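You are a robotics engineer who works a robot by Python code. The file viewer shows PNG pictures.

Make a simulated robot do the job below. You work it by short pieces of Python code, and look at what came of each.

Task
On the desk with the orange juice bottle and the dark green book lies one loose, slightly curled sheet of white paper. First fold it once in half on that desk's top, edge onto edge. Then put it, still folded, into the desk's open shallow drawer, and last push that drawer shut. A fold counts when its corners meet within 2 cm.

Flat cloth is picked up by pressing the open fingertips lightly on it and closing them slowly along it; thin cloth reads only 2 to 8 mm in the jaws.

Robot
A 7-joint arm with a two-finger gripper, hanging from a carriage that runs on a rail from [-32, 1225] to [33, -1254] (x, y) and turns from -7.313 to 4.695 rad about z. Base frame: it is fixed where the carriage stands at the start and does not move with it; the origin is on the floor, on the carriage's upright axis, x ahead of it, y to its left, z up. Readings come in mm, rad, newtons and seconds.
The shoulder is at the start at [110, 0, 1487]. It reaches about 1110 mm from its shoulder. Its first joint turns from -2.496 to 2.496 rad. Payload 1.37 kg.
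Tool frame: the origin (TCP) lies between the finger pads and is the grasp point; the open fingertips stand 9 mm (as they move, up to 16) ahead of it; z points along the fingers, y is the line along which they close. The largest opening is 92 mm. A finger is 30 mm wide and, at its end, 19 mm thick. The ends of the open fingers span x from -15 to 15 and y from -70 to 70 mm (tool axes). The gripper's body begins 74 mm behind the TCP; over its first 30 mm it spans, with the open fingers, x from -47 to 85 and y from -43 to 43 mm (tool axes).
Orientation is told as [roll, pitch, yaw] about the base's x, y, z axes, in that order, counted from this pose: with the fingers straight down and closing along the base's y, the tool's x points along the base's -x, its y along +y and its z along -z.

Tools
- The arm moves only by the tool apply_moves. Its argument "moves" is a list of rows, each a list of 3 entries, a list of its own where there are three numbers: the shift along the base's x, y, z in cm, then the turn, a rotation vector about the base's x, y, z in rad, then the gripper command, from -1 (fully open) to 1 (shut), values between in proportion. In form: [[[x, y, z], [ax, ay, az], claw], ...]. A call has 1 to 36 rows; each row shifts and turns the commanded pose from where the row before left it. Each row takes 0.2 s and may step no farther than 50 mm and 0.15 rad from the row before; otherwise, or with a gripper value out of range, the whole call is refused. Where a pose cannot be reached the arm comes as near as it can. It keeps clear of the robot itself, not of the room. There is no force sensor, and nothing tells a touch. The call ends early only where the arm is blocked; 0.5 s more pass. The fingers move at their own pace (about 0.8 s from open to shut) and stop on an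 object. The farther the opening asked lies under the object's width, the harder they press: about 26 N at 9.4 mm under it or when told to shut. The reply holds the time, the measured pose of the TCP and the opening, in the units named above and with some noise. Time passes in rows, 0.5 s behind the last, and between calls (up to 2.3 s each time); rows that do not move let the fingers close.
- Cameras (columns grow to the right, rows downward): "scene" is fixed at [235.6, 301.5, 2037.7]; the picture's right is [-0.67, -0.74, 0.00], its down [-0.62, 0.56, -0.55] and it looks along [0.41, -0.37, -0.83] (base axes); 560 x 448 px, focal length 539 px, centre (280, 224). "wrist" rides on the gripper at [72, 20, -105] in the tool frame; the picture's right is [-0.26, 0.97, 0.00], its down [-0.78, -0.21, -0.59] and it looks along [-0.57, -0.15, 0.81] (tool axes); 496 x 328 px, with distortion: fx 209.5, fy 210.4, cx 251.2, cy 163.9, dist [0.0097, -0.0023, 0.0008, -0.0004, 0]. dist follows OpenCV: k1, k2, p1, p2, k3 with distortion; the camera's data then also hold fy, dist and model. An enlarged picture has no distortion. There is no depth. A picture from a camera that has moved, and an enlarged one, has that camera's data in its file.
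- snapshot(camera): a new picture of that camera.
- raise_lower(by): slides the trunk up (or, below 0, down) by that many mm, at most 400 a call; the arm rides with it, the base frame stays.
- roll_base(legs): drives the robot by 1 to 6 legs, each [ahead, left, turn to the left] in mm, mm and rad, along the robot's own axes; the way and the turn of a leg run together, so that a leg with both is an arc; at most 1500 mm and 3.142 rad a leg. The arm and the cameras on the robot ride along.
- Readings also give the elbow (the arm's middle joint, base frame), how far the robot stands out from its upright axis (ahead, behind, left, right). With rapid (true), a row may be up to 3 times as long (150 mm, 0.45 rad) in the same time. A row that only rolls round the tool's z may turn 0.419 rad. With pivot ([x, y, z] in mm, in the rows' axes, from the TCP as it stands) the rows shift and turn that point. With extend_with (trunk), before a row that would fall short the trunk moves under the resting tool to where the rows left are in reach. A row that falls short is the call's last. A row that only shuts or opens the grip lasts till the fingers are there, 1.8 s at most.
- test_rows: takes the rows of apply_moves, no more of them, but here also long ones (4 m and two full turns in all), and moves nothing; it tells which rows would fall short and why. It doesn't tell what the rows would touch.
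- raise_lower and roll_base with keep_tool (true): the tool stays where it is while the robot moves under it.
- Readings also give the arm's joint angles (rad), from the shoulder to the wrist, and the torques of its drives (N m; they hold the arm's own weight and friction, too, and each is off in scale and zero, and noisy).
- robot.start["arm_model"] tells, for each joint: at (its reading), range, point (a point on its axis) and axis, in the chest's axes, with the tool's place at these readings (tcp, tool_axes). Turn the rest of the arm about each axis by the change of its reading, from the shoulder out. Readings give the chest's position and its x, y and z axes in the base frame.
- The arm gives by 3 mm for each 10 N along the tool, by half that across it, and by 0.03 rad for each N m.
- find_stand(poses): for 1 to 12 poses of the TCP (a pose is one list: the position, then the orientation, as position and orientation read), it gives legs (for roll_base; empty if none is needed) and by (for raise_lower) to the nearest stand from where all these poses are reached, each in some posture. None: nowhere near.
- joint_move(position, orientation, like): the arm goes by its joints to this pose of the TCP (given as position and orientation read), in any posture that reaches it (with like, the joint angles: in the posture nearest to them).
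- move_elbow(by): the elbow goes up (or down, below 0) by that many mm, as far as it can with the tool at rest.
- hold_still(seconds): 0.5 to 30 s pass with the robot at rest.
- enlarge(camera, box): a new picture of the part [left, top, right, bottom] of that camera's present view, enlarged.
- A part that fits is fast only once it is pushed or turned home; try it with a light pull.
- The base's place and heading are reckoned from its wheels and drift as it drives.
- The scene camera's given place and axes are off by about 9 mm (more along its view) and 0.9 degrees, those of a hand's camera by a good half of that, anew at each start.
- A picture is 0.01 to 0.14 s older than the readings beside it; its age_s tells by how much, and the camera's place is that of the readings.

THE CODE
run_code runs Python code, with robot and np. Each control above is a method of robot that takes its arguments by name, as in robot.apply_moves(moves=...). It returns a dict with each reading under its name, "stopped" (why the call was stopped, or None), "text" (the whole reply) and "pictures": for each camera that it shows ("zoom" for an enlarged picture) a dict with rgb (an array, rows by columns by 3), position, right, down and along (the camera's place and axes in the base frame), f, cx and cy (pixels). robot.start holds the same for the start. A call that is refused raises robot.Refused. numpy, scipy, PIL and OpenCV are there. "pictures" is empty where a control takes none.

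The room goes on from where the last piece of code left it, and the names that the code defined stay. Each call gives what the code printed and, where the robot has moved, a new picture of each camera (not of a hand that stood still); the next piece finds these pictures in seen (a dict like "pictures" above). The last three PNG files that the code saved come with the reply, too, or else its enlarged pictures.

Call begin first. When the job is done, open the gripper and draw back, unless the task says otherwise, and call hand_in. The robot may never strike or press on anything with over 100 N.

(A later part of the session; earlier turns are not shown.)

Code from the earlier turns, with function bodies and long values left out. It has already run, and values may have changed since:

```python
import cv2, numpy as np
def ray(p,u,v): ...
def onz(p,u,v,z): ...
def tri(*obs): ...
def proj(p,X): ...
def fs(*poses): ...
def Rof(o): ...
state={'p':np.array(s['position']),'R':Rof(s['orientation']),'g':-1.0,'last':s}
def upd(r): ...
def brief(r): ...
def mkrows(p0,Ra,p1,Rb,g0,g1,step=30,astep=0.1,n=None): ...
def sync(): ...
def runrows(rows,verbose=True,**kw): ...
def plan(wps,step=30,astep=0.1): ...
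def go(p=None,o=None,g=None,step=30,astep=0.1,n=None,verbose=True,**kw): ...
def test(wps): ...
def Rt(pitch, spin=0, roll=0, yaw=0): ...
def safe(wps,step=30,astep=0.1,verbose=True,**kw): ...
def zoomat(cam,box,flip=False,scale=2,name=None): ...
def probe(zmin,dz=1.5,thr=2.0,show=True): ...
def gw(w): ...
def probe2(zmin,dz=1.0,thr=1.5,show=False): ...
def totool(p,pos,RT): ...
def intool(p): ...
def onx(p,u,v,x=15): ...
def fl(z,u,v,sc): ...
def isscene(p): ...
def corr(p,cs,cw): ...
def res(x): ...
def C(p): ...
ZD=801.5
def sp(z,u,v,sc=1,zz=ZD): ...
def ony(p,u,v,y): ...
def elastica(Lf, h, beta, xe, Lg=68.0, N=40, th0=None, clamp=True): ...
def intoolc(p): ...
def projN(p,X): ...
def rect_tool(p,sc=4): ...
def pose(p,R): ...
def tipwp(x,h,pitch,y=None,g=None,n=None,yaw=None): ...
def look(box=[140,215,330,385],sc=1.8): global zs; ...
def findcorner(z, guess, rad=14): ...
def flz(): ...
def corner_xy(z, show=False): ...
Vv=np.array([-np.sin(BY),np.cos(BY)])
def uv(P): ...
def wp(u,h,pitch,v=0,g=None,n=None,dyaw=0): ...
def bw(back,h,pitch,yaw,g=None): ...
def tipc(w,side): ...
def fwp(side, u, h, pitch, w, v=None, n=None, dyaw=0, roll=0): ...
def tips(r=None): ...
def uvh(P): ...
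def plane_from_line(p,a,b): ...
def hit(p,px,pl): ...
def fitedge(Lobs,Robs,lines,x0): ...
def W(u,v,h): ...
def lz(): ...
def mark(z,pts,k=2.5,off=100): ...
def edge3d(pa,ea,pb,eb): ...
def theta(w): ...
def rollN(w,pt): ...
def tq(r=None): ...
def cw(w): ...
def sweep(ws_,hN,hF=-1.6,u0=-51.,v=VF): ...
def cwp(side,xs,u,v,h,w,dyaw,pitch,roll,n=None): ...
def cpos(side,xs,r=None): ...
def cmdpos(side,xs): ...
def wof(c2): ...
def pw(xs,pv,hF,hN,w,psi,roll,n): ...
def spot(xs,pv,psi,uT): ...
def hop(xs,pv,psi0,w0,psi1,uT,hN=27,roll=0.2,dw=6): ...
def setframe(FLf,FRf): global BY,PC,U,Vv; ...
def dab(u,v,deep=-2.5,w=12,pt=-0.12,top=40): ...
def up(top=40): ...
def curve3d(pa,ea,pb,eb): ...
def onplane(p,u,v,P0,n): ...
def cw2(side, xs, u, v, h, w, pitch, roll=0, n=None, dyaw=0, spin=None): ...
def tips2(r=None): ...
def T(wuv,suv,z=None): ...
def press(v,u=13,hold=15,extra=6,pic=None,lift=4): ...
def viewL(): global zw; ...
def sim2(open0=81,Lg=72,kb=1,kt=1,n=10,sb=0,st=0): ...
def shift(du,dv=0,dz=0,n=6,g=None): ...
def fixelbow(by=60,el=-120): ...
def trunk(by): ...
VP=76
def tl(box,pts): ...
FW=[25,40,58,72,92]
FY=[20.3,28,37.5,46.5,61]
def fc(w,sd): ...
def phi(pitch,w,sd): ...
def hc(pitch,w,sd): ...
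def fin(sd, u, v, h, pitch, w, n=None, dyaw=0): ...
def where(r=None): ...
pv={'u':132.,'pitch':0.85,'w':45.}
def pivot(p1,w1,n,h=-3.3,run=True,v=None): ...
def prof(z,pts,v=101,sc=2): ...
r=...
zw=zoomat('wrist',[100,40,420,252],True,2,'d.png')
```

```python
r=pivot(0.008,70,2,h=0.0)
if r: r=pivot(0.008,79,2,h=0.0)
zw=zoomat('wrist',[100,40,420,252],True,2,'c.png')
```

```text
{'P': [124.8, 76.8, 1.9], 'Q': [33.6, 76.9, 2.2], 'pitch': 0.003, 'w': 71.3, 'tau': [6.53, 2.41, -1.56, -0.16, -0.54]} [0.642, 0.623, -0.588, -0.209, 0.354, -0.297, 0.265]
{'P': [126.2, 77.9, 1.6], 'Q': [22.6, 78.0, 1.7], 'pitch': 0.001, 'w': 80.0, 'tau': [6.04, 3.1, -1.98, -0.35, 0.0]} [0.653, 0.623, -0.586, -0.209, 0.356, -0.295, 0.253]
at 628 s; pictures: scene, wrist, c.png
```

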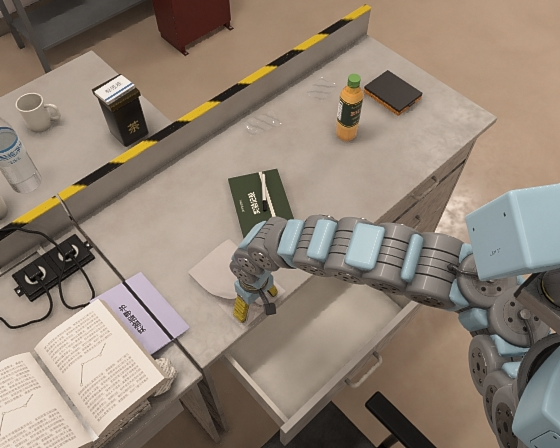

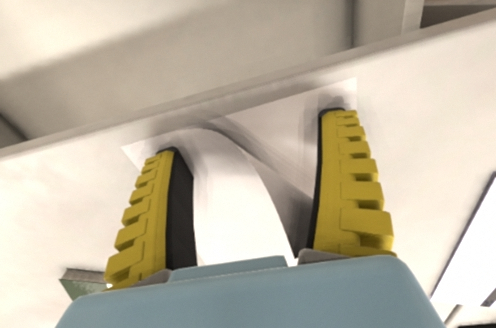

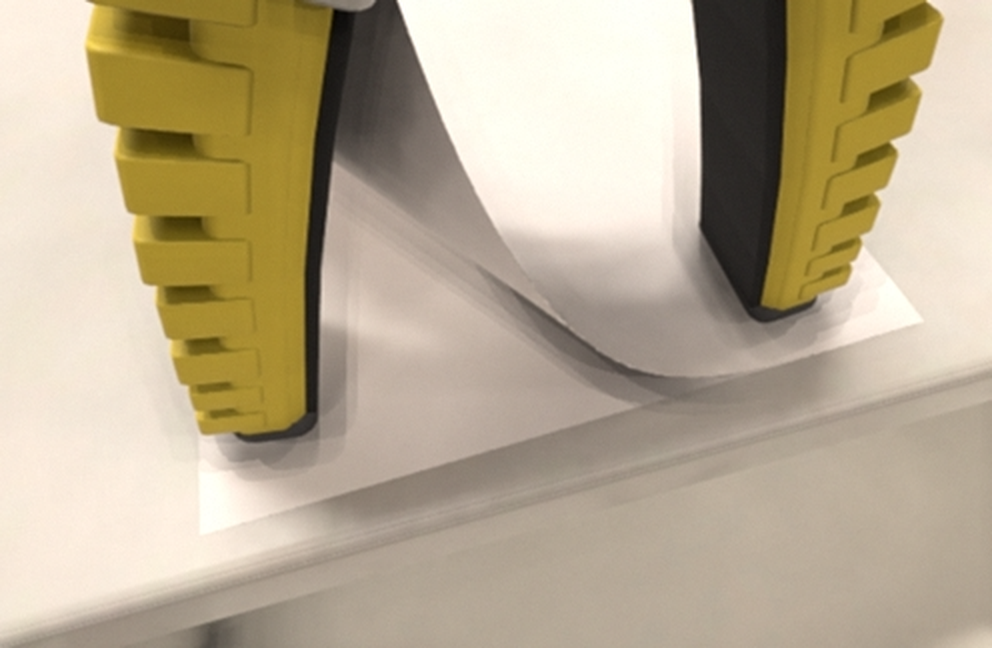

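```python
print(uvh(onz(C(zw),*fl(zw,202,535,2),ZD)),uvh(onz(C(zw),*fl(zw,922,321,2),ZD)))
zq=zoomat('wrist',[290,70,390,136],True,2,'c.png')
zq2=zoomat('wrist',[110,110,210,176],True,2,'d.png')
look([170,225,300,345])
```

```text
[139.6 102.8   0. ] [-6.  97.3  0. ]
at 628 s; pictures: c.png, d.png, b.png
```

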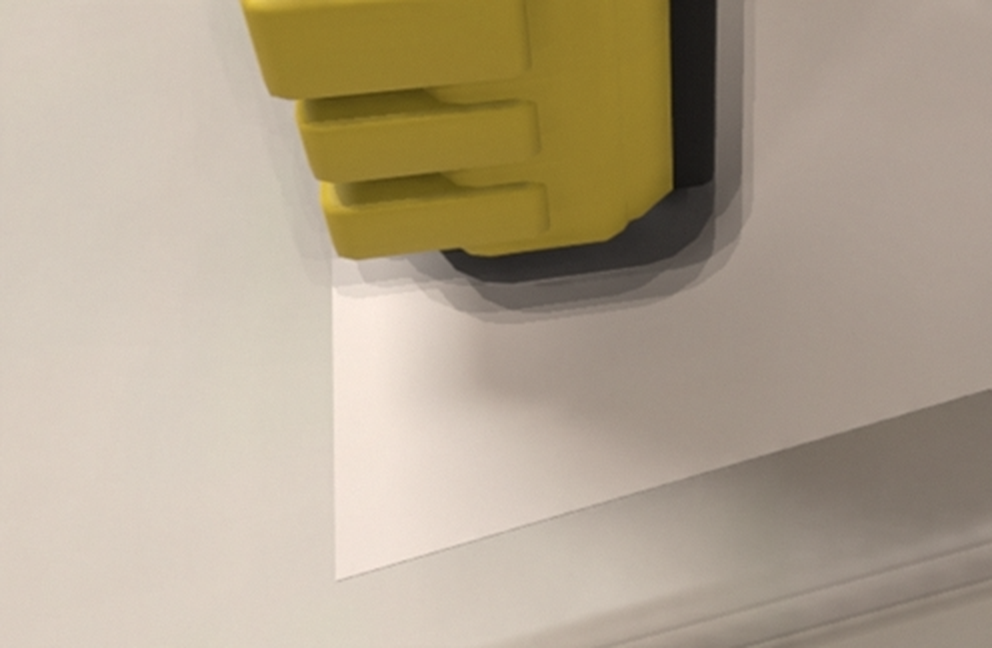

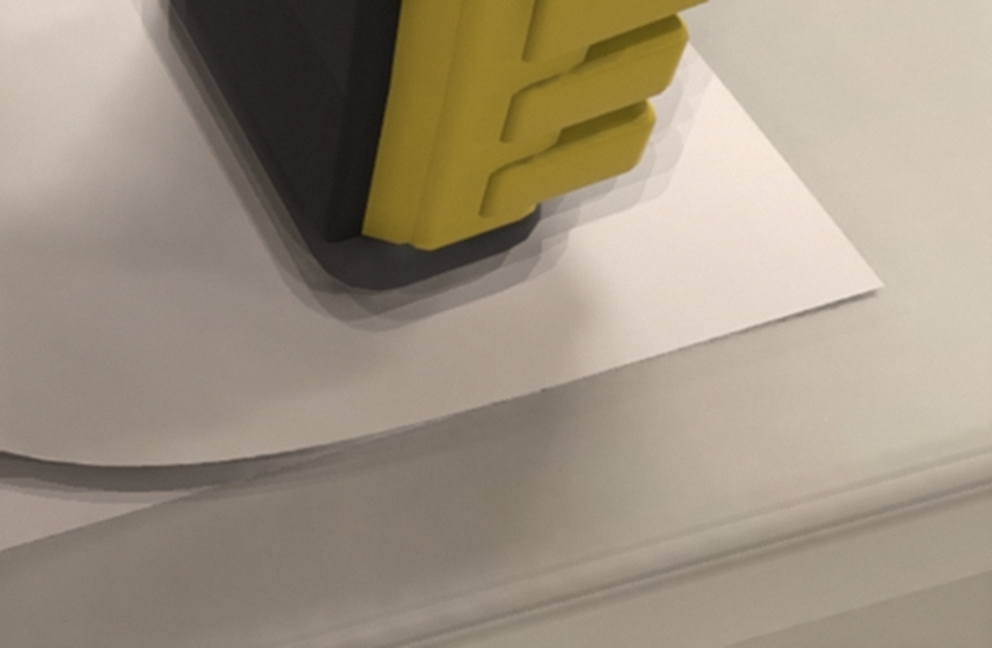

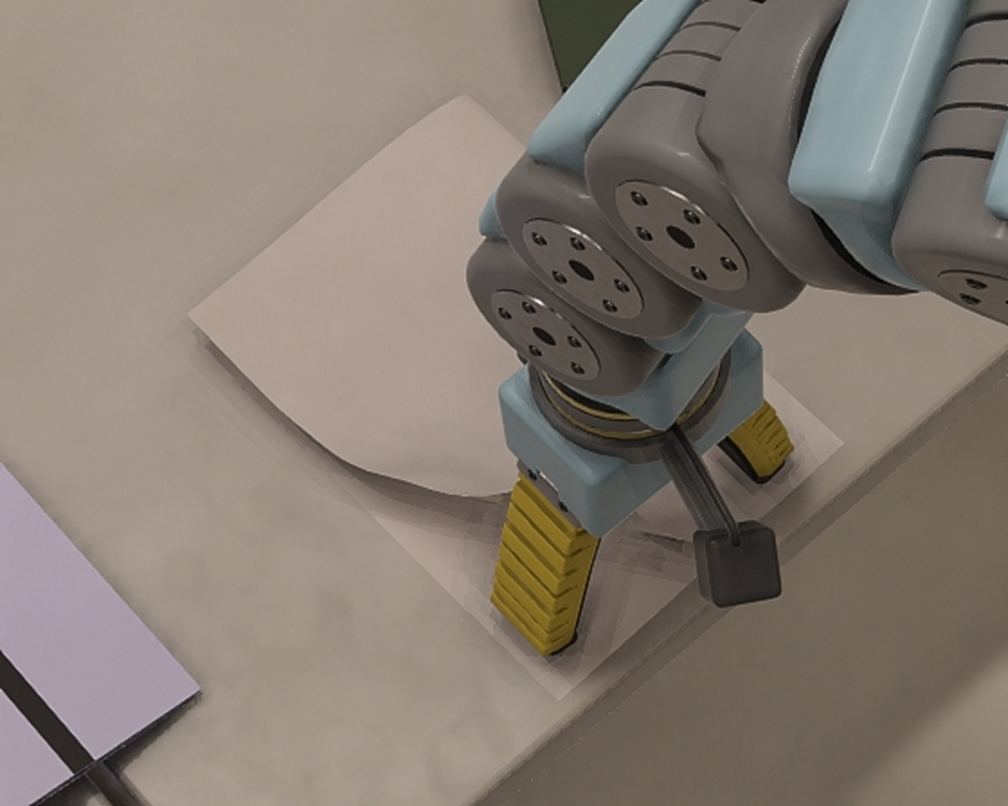

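```python
pv['u']=125.5
r=pivot(0.08,79,2,h=-0.3)
if r: r=pivot(0.6,79,10,h=-0.8)
zw=zoomat('wrist',[100,40,420,252],True,2,'c.png')
```

```text
{'P': [127.9, 76.1, 1.7], 'Q': [25.2, 76.3, 8.7], 'pitch': 0.07, 'w': 79.6, 'tau': [7.58, 2.58, 1.37, -0.14, -0.08]} [0.578, 0.632, -0.572, -0.223, 0.307, -0.293, 0.316]
{'P': [131.1, 76.6, 0.3], 'Q': [45.9, 76.4, 58.0], 'pitch': 0.587, 'w': 79.1, 'tau': [7.66, 1.95, 0.06, -1.04, 0.51]} [0.279, 0.564, -0.478, -0.162, -0.375, -0.457, 0.78]
at 631 s; pictures: scene, wrist, c.png
```

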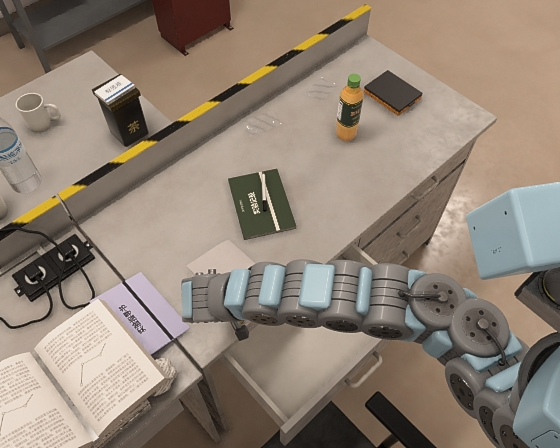

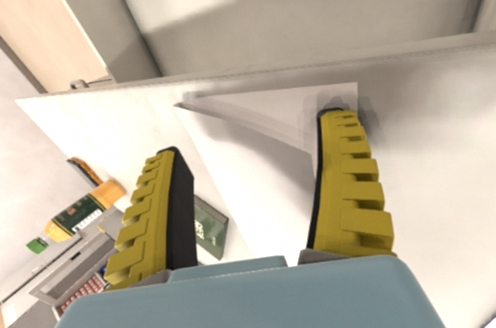

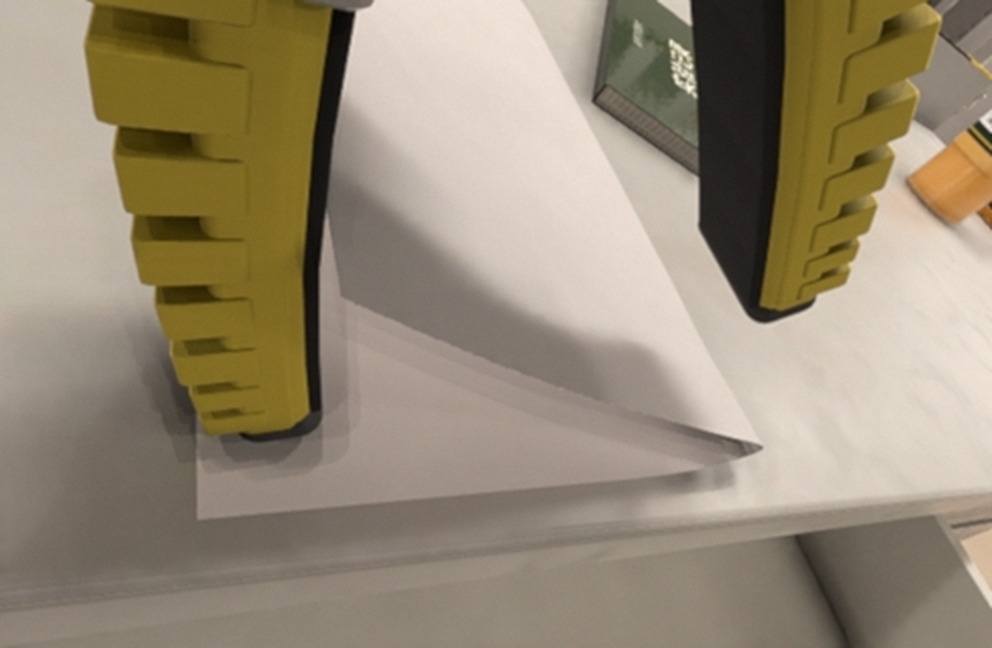

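```python
r=pivot(0.6,64,3,h=-1.2)
if r: r=pivot(0.2,64,8,h=-0.5)
if r: r=pivot(0.04,64,5,h=-0.3)
zw=zoomat('wrist',[100,40,420,252],True,2,'c.png')
```

```text
{'P': [128.4, 76.9, -0.4], 'Q': [61.0, 77.5, 46.7], 'pitch': 0.599, 'w': 63.8, 'tau': [8.33, 0.22, 1.75, -0.62, 0.52]} [0.258, 0.55, -0.469, -0.15, -0.408, -0.471, 0.798]
{'P': [128.6, 74.7, -0.1], 'Q': [47.8, 74.9, 15.7], 'pitch': 0.194, 'w': 64.4, 'tau': [7.85, 2.22, 0.79, -0.34, 0.48]} [0.574, 0.593, -0.585, -0.175, 0.031, -0.353, 0.539]
{'P': [128.2, 75.2, 0.7], 'Q': [45.9, 75.7, 3.3], 'pitch': 0.034, 'w': 64.4, 'tau': [3.19, 1.04, -4.13, -0.15, -0.63]} [0.675, 0.599, -0.604, -0.18, 0.222, -0.319, 0.375]
at 636 s; pictures: scene, wrist, c.png
```

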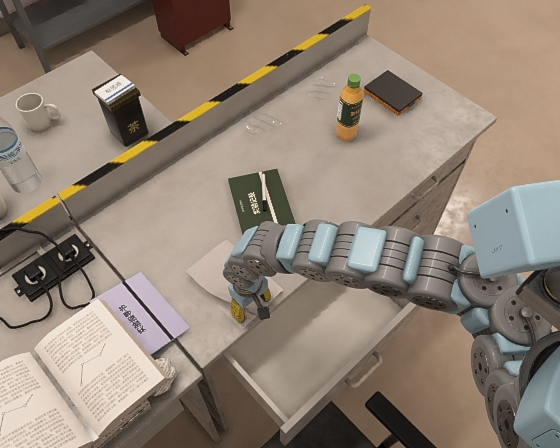

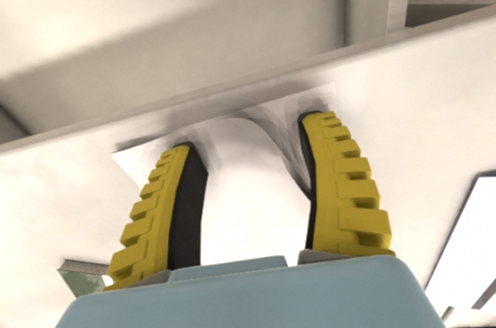

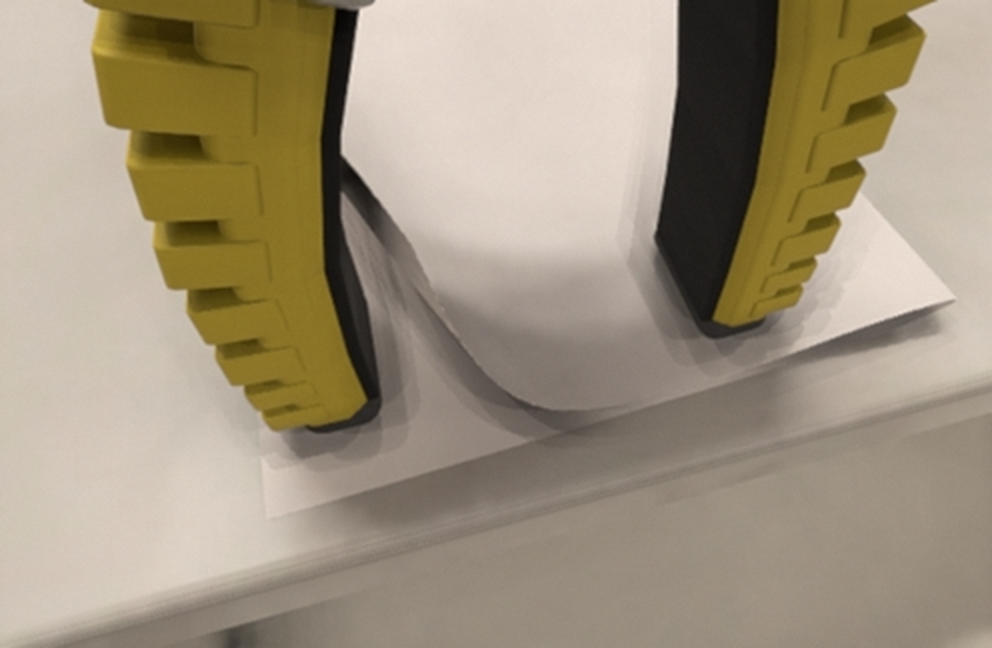

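```python
def span(w): return 2*np.interp(w,FW,FY)
r=pivot(0.06,64,1,h=-0.3)
print(uvh(onz(C(zw),*fl(zw,268,518,2),ZD)),uvh(onz(C(zw),*fl(zw,955,300,2),ZD+3)))
if r: r=pivot(4.9/span(71),71,2,h=-0.3)
zw=zoomat('wrist',[100,40,420,252],True,2,'c.png')
```

```text
{'P': [128.2, 75.1, 0.6], 'Q': [45.9, 75.7, 4.4], 'pitch': 0.048, 'w': 64.4, 'tau': [3.96, 1.72, -2.45, -0.34, -0.02]} [0.661, 0.602, -0.602, -0.183, 0.215, -0.319, 0.387]
[142.6 101.9   0. ] [-7.1 93.1  3. ]
{'P': [127.3, 75.1, 0.7], 'Q': [35.1, 75.6, 4.6], 'pitch': 0.044, 'w': 72.1, 'tau': [5.6, 2.41, -3.97, -0.56, -0.87]} [0.677, 0.602, -0.606, -0.185, 0.225, -0.316, 0.374]
at 638 s; pictures: scene, wrist, c.png
```

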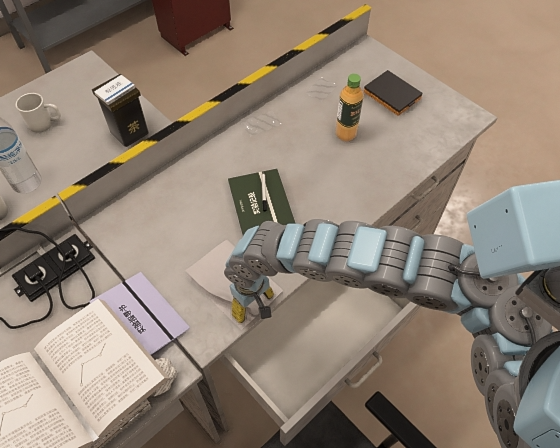

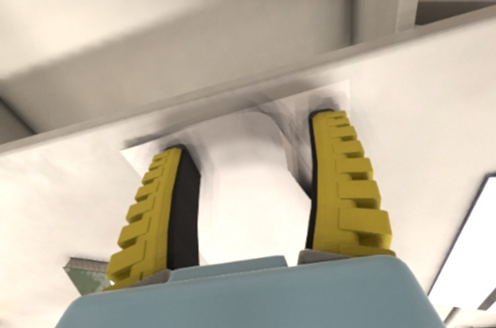

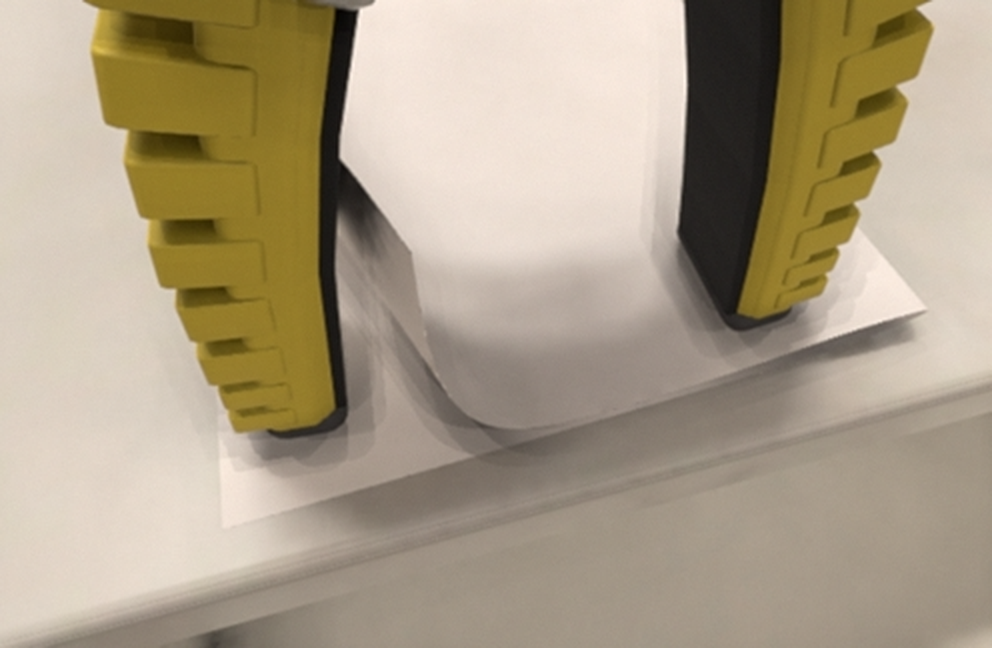

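```python
r=pivot(6.5/span(71),71,1,h=-0.3)
if r: r=pivot(6.5/span(64),64,2,h=-0.3)
if r: r=pivot(3.0/span(64),64,2,h=-0.5)
zw=zoomat('wrist',[100,40,420,252],True,2,'c.png')
if r: r=pivot(2.8/span(71),71,2,h=-0.5)
zw=zoomat('wrist',[100,40,420,252],True,2,'d.png')
```

```text
{'P': [127.0, 74.7, 0.9], 'Q': [34.9, 75.4, 5.7], 'pitch': 0.054, 'w': 72.1, 'tau': [5.0, 2.66, -2.91, -0.61, -0.47]} [0.663, 0.604, -0.604, -0.187, 0.216, -0.316, 0.386]
{'P': [128.1, 75.2, 0.9], 'Q': [45.3, 75.1, 5.9], 'pitch': 0.063, 'w': 64.9, 'tau': [2.96, 1.48, -4.94, -0.32, -1.14]} [0.644, 0.604, -0.597, -0.185, 0.204, -0.321, 0.393]
{'P': [127.6, 75.9, 0.7], 'Q': [44.7, 76.4, 2.8], 'pitch': 0.027, 'w': 64.9, 'tau': [2.63, 0.29, -5.45, -0.13, -2.17]} [0.686, 0.6, -0.611, -0.182, 0.236, -0.316, 0.368]
{'P': [129.2, 75.0, -0.3], 'Q': [37.0, 75.7, 1.6], 'pitch': 0.022, 'w': 72.1, 'tau': [5.1, 2.62, -5.64, -0.6, -1.39]} [0.689, 0.599, -0.604, -0.18, 0.232, -0.318, 0.356]
at 641 s; pictures: scene, wrist, c.png, d.png
```

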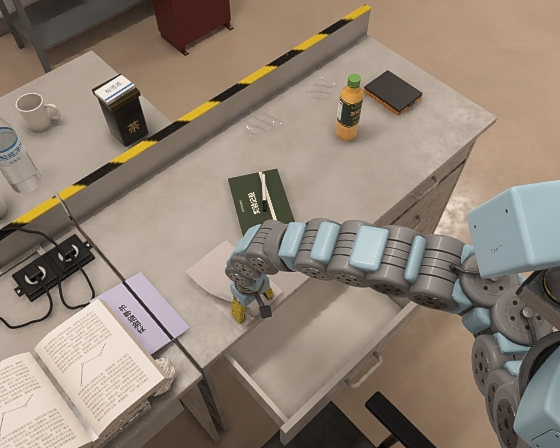

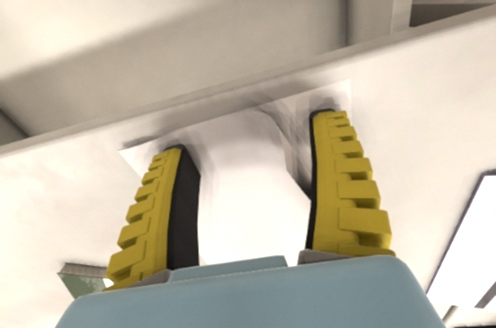

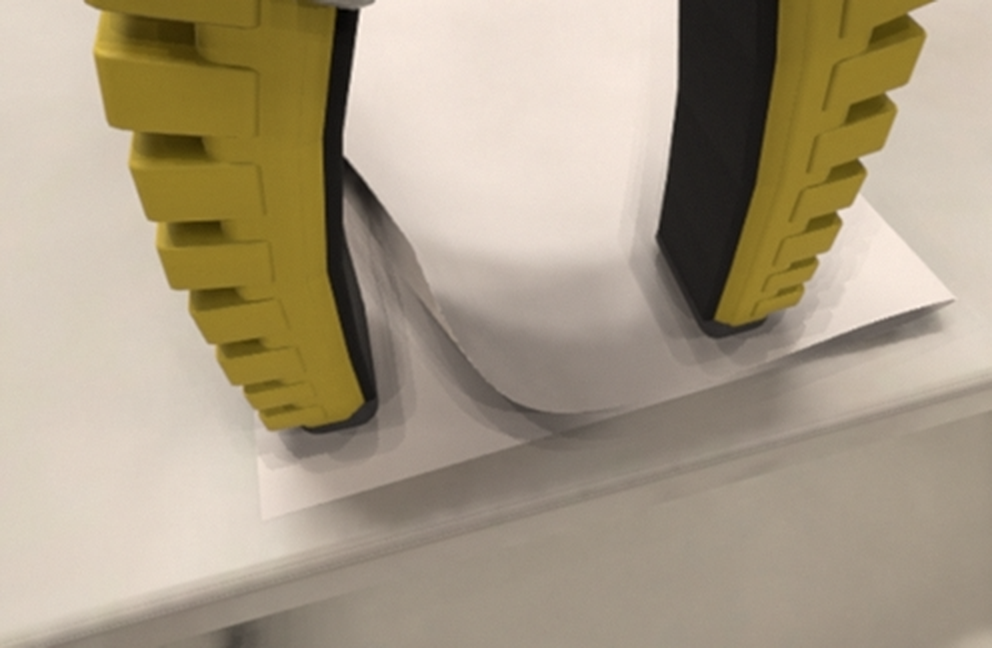

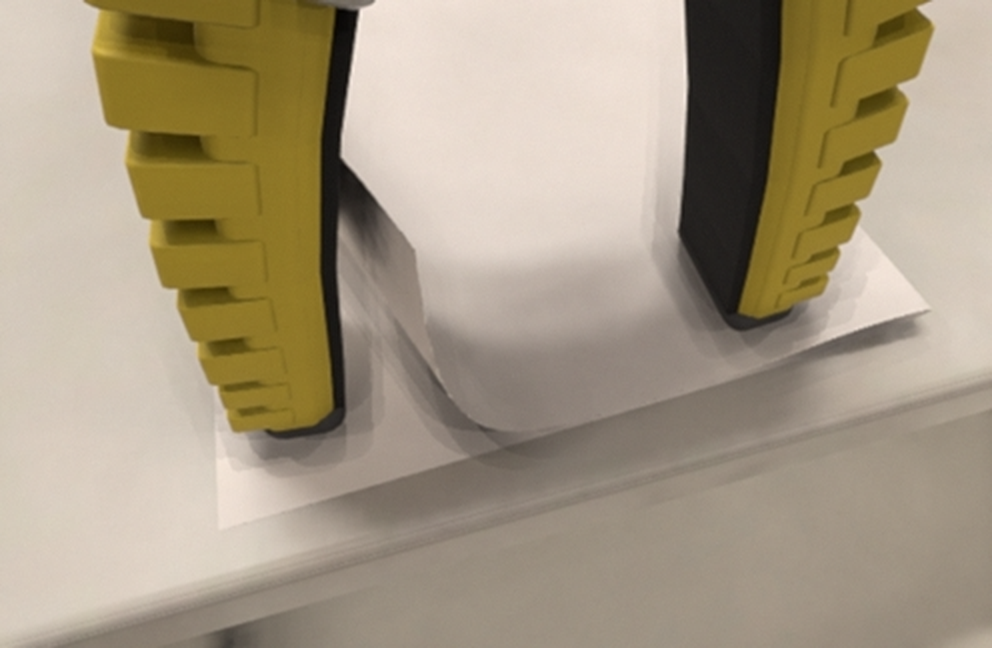

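```python
r=pivot(6.5/span(71),71,1,h=0.3)
if r: r=pivot(6.5/span(62),62,2,h=0.5)
if r: r=pivot(1.5/span(62),62,2,h=0.3)
zw=zoomat('wrist',[100,40,420,252],True,2,'c.png')
if r: r=pivot(1.5/span(69),69,2,h=0.3)
zw=zoomat('wrist',[100,40,420,252],True,2,'d.png')
```

```text
{'P': [129.2, 76.0, -0.2], 'Q': [37.1, 76.8, 4.9], 'pitch': 0.057, 'w': 72.1, 'tau': [5.36, 2.27, -4.64, -0.6, -1.55]} [0.658, 0.606, -0.6, -0.187, 0.216, -0.316, 0.386]
{'P': [127.0, 75.0, 0.4], 'Q': [46.5, 75.5, 5.8], 'pitch': 0.071, 'w': 63.1, 'tau': [3.18, 0.87, -1.88, 0.06, -1.13]} [0.634, 0.606, -0.595, -0.188, 0.204, -0.319, 0.405]
{'P': [127.4, 76.4, 1.5], 'Q': [46.7, 76.7, 2.4], 'pitch': 0.011, 'w': 63.1, 'tau': [6.74, 2.38, 0.41, -0.09, 0.11]} [0.696, 0.599, -0.611, -0.178, 0.244, -0.318, 0.354]
{'P': [128.8, 76.9, 1.2], 'Q': [39.7, 77.2, 2.4], 'pitch': 0.014, 'w': 69.7, 'tau': [8.29, 2.86, 0.04, -0.34, -0.61]} [0.698, 0.597, -0.607, -0.178, 0.243, -0.319, 0.347]
at 644 s; pictures: scene, wrist, c.png, d.png
```

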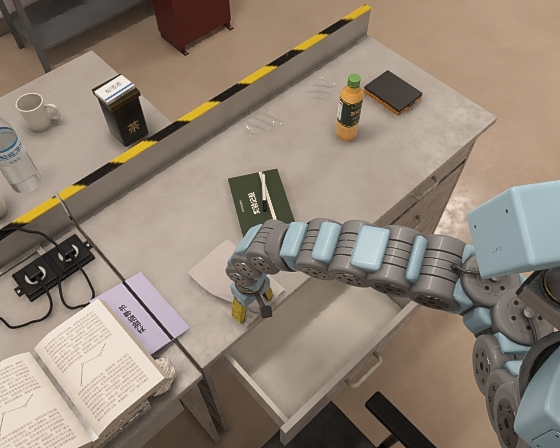

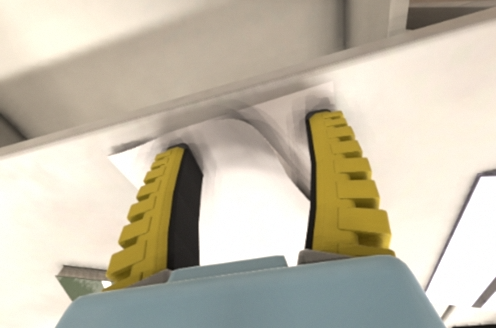

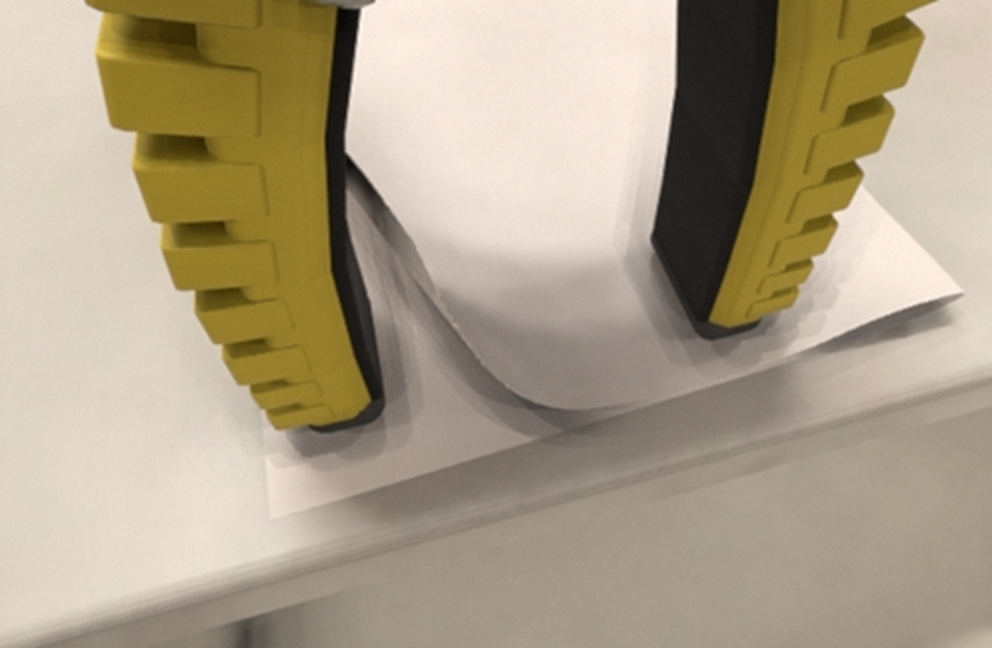

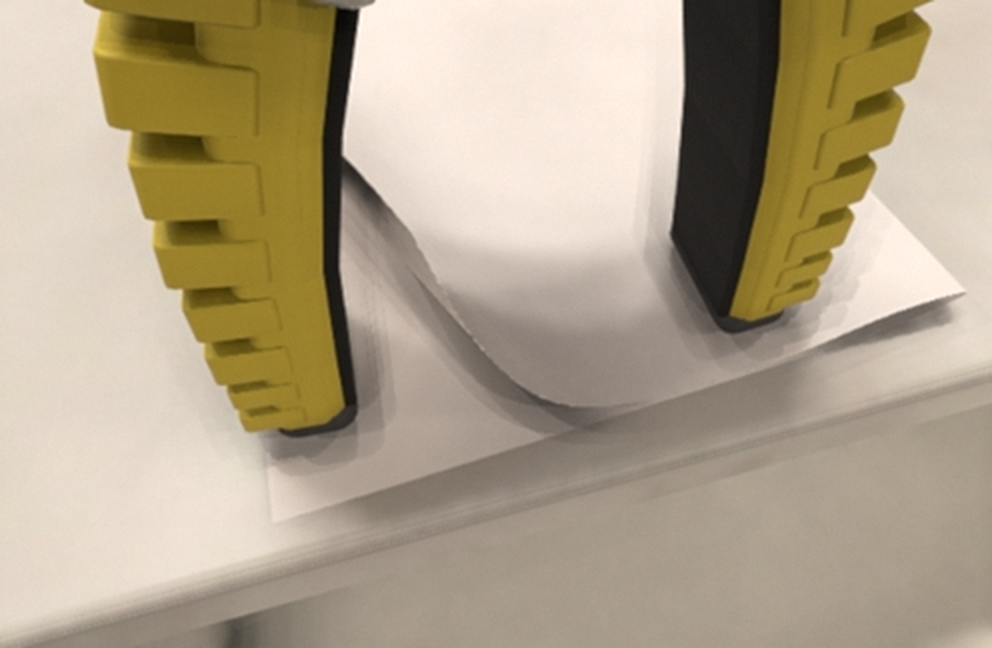

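```python
uQ=pv['u']-span(69);print(uQ)
ws=[fin(-1,uQ,VP,0.8,-0.05,69,2),fin(-1,uQ,VP,0.8,-0.052,64.5,1),fin(-1,uQ,VP,0.8,-0.055,60,1),fin(-1,uQ,VP,1.0,0.015,60,3)]
r=safe(ws,verbose=False);print(where())
pv.update(u=uQ+span(60),pitch=0.015,w=60)
r=pivot(1.3/span(60),60,3,h=-2.5)
zw=zoomat('wrist',[100,40,420,252],True,2,'c.png')
if r: r=pivot(1.3/span(68),68,2,h=-2.5)
zw=zoomat('wrist',[100,40,420,252],True,2,'d.png')
```

```text
37.10928100428579
{'P': [116.3, 76.3, 0.1], 'Q': [38.5, 76.3, 1.0], 'pitch': 0.013, 'w': 60.9, 'tau': [5.24, 2.42, -2.01, -0.32, -0.38]}
{'P': [116.5, 75.0, 1.3], 'Q': [38.2, 75.0, 1.7], 'pitch': 0.006, 'w': 61.3, 'tau': [1.7, 1.94, -7.0, -0.53, 0.09]} [0.717, 0.599, -0.613, -0.18, 0.251, -0.316, 0.326]
{'P': [116.5, 75.6, 1.0], 'Q': [27.6, 75.6, 1.5], 'pitch': 0.006, 'w': 69.5, 'tau': [4.43, 2.96, -7.63, -0.75, -1.18]} [0.726, 0.599, -0.613, -0.18, 0.255, -0.316, 0.316]
at 647 s; pictures: scene, wrist, c.png, d.png
```

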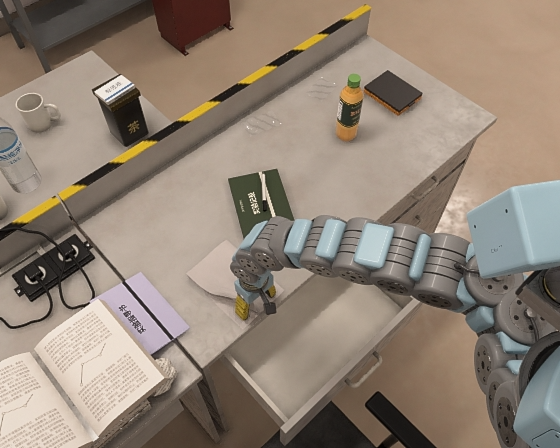

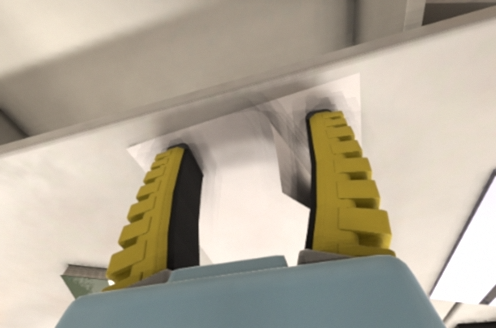

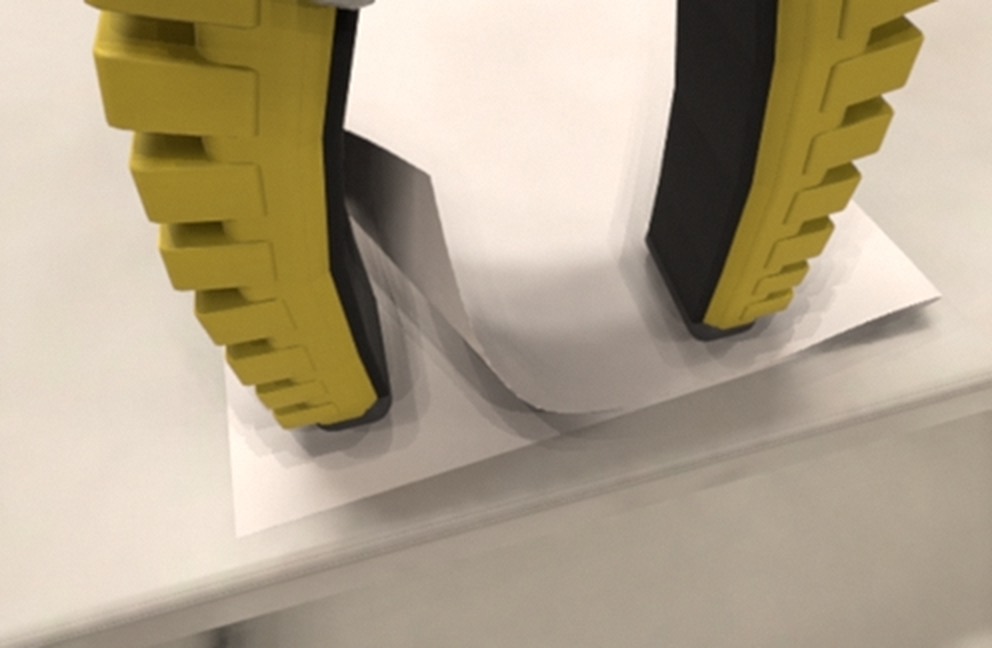

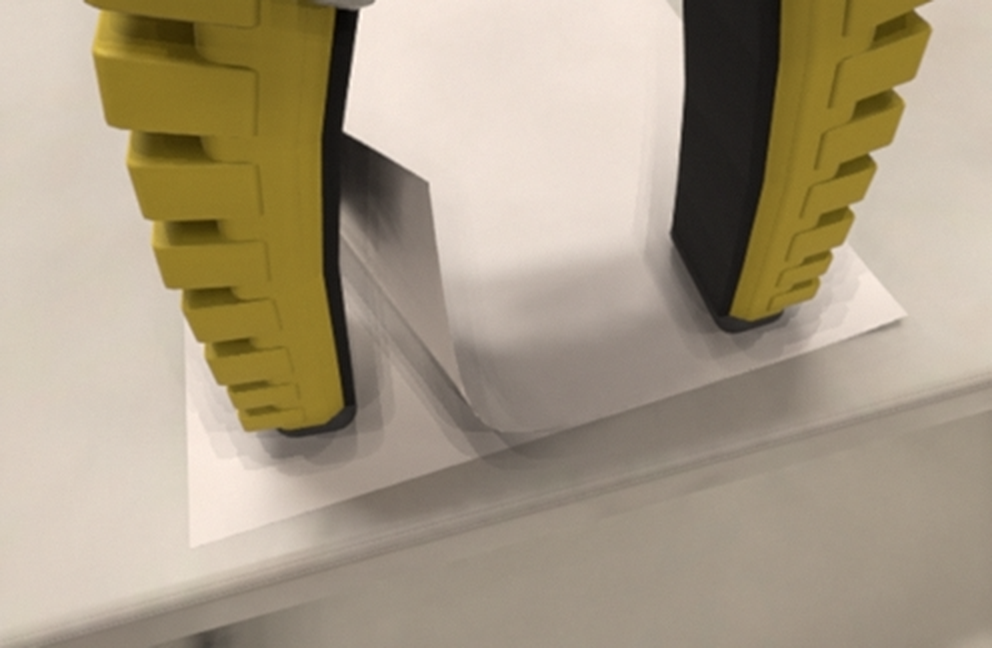

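```python
r=pivot(0.08,68,2,h=-0.3)
if r: r=pivot(0.6,68,10,h=-0.8)
if r: r=pivot(0.75,56,3,h=-1.5)
if r:
    u0=pv['u']
    r=safe([fin(1,u0+2,VP,5,0.75,56,2),fin(1,u0+50,VP,6,0.75,56,8),fin(1,u0+58,VP,40,0.62,56,4),fin(1,u0+58,VP,75,0.3,70,5)])
```

```text
{'P': [117.2, 75.6, 1.3], 'Q': [28.7, 76.0, 7.0], 'pitch': 0.067, 'w': 69.4, 'tau': [8.04, 2.56, -2.0, -0.58, -0.25]} [0.66, 0.607, -0.597, -0.19, 0.218, -0.316, 0.368]
{'P': [118.5, 76.4, -1.1], 'Q': [46.3, 76.3, 49.3], 'pitch': 0.598, 'w': 68.4, 'tau': [11.09, 1.87, 1.92, -1.01, 0.38]} [0.262, 0.56, -0.464, -0.166, -0.396, -0.454, 0.785]
{'P': [120.9, 75.6, -1.8], 'Q': [67.2, 75.7, 50.7], 'pitch': 0.746, 'w': 56.9, 'tau': [11.18, -0.31, 1.96, -1.18, -0.15]} [0.145, 0.511, -0.408, -0.119, -0.597, -0.527, 0.813]
t 656.6 pos [697.3, 40.6, 900.7] ori [-0.303, 0.002, 0.016] w 71.0 stop None
   q [0.52, 0.635, -0.628, -0.134, 0.087, -0.447, 0.644] tau [0.16, 9.79, 4.0, 3.73, -0.7, -0.23, -0.01] elbow [529.8, 19.8, 1270.1] trunk [-246.0, 335.0]
at 657 s; pictures: scene, wrist
```

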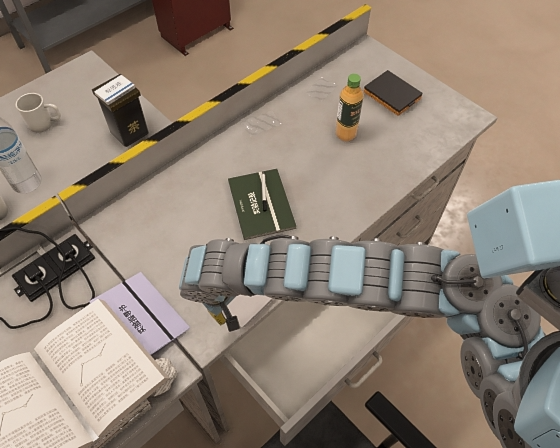

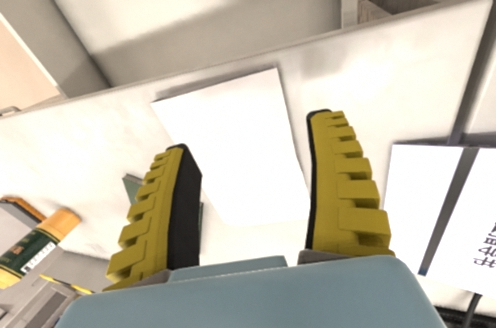

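```python
zq=zoomat('wrist',[130,40,340,179],True,2,'d.png')
fixelbow(90,-150)
ws=[((650,-10,900),Rt(-0.3,0),-1),((610,-35,860),Rt(-0.45,0),-1)]
r=safe(ws)
if r:
    zw=zoomat('wrist',[150,70,380,222],True,2,'c.png')
    look([170,225,300,345])
```

```text
t 658.6 pos [696.3, 40.9, 901.3] ori [-0.303, 0.0, 0.016] w 71.0 stop None
   q [0.354, 0.559, -0.496, -0.159, -0.175, -0.391, 0.693] tau [1.0, 11.78, 0.68, 4.3, -0.44, -0.23, -0.02] elbow [546.6, 32.6, 1295.0] trunk [-336.0, 245.0]
t 662.0 pos [727.5, 76.1, 923.5] ori [-0.251, -0.045, 0.089] w 71.0 stop None
   q [0.335, 0.323, -0.487, 0.145, -0.754, -0.599, 0.312] tau [6.82, 53.87, -13.15, -64.36, 1.92, 7.29, 1.06] elbow [499.0, 51.8, 1188.1] trunk [-336.0, 245.0]
t 664.0 pos [582.2, -69.5, 837.6] ori [-0.024, -0.387, -0.056] w 91.6 stop None
   q [0.192, -0.007, -0.529, 0.518, -0.913, -0.483, -0.562] tau [0.4, 8.29, -3.65, 3.55, 0.42, 0.41, 0.02] elbow [297.3, 71.9, 1072.0] trunk [-336.0, 245.0]
at 664 s; pictures: scene, wrist, d.png, c.png, b.png
```

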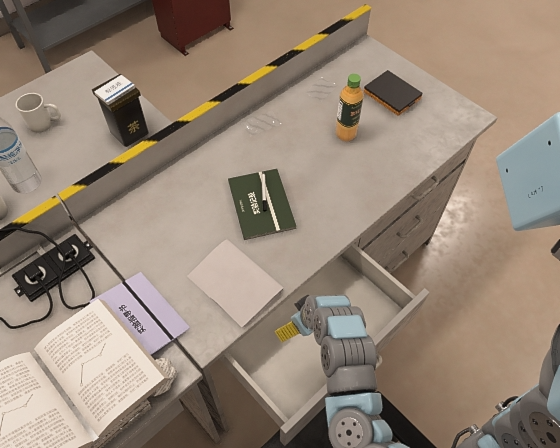

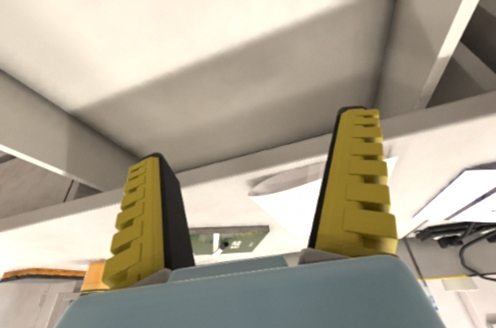

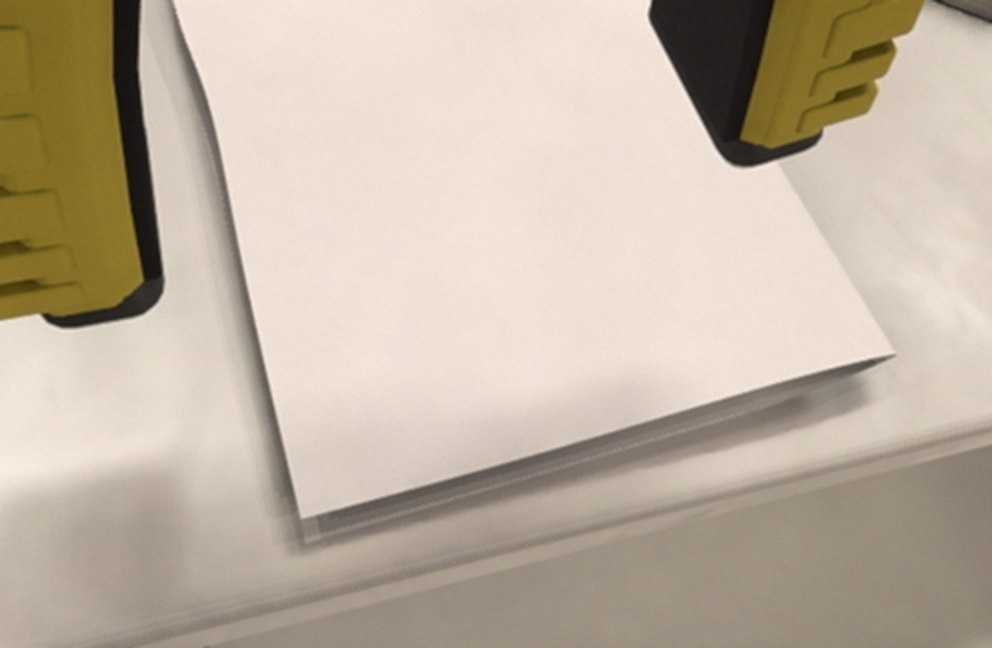

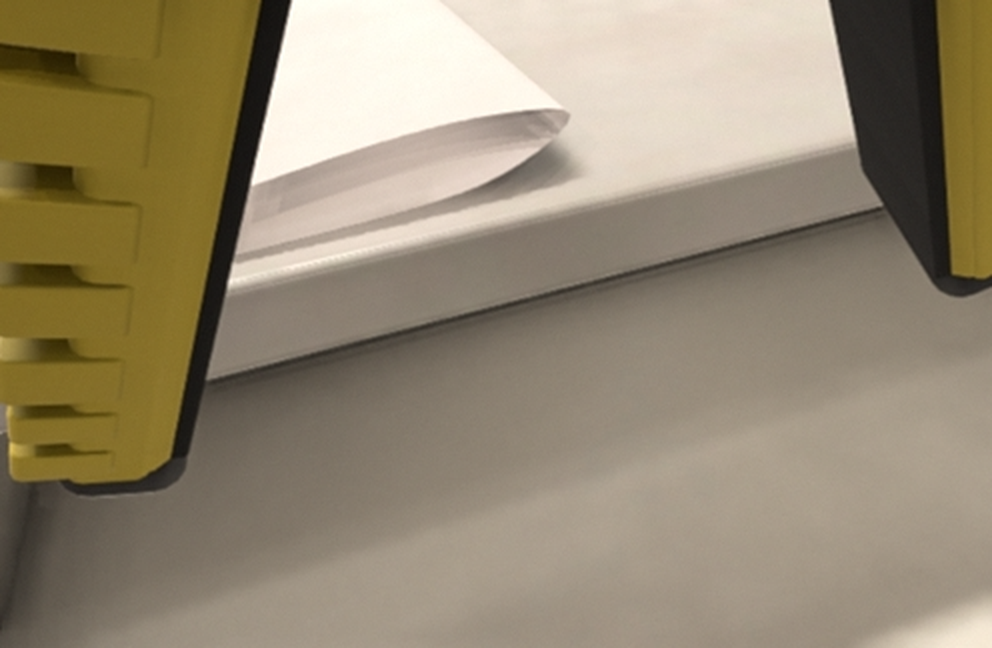

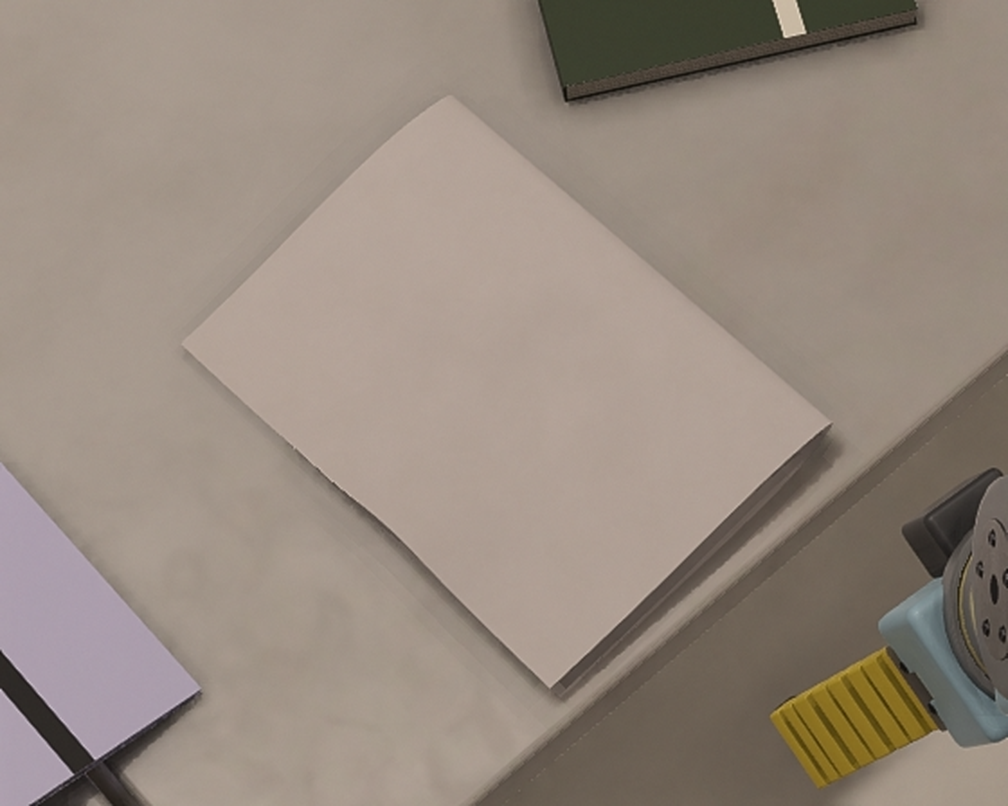

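```python
r=upd(robot.hold_still(seconds=1));brief(r);sync();state['g']=-1
print('flapL',T((302,517),(551,688),zq));print('lowerL',T((307,541),(561,697),zq));print('foldL',T((895,354),(831,426),zq))
r=safe([((630,-20,865),Rt(-0.45,0),-1)])
zw=zoomat('wrist',[160,70,360,202],True,2,'c.png')
zw2=zoomat('wrist',[270,100,350,153],True,2,'d.png')
```

```text
t 665.0 pos [582.1, -69.4, 837.4] ori [-0.027, -0.388, -0.056] w 91.6 stop None
   q [0.19, -0.007, -0.527, 0.518, -0.915, -0.483, -0.56] tau [0.74, 8.46, -4.28, 2.74, 0.52, 0.35, 0.01] elbow [297.3, 71.9, 1072.0] trunk [-336.0, 245.0]
flapL (array([674.2,  40.9, 801.6]), [0.2, 0.2])
lowerL (array([671.3,  39. , 795. ]), [0.2, 0.2])
foldL (array([ 681.1, -100.7,  817.3]), [1.0, 1.0])
t 666.0 pos [630.0, -21.9, 866.0] ori [0.002, -0.45, -0.006] w 91.6 stop None
   q [0.136, 0.026, -0.501, 0.494, -0.86, -0.487, -0.466] tau [0.76, 10.2, -4.9, 2.81, 0.58, 0.47, 0.03] elbow [314.7, 75.9, 1073.8] trunk [-336.0, 245.0]
at 666 s; pictures: scene, wrist, c.png, d.png
```

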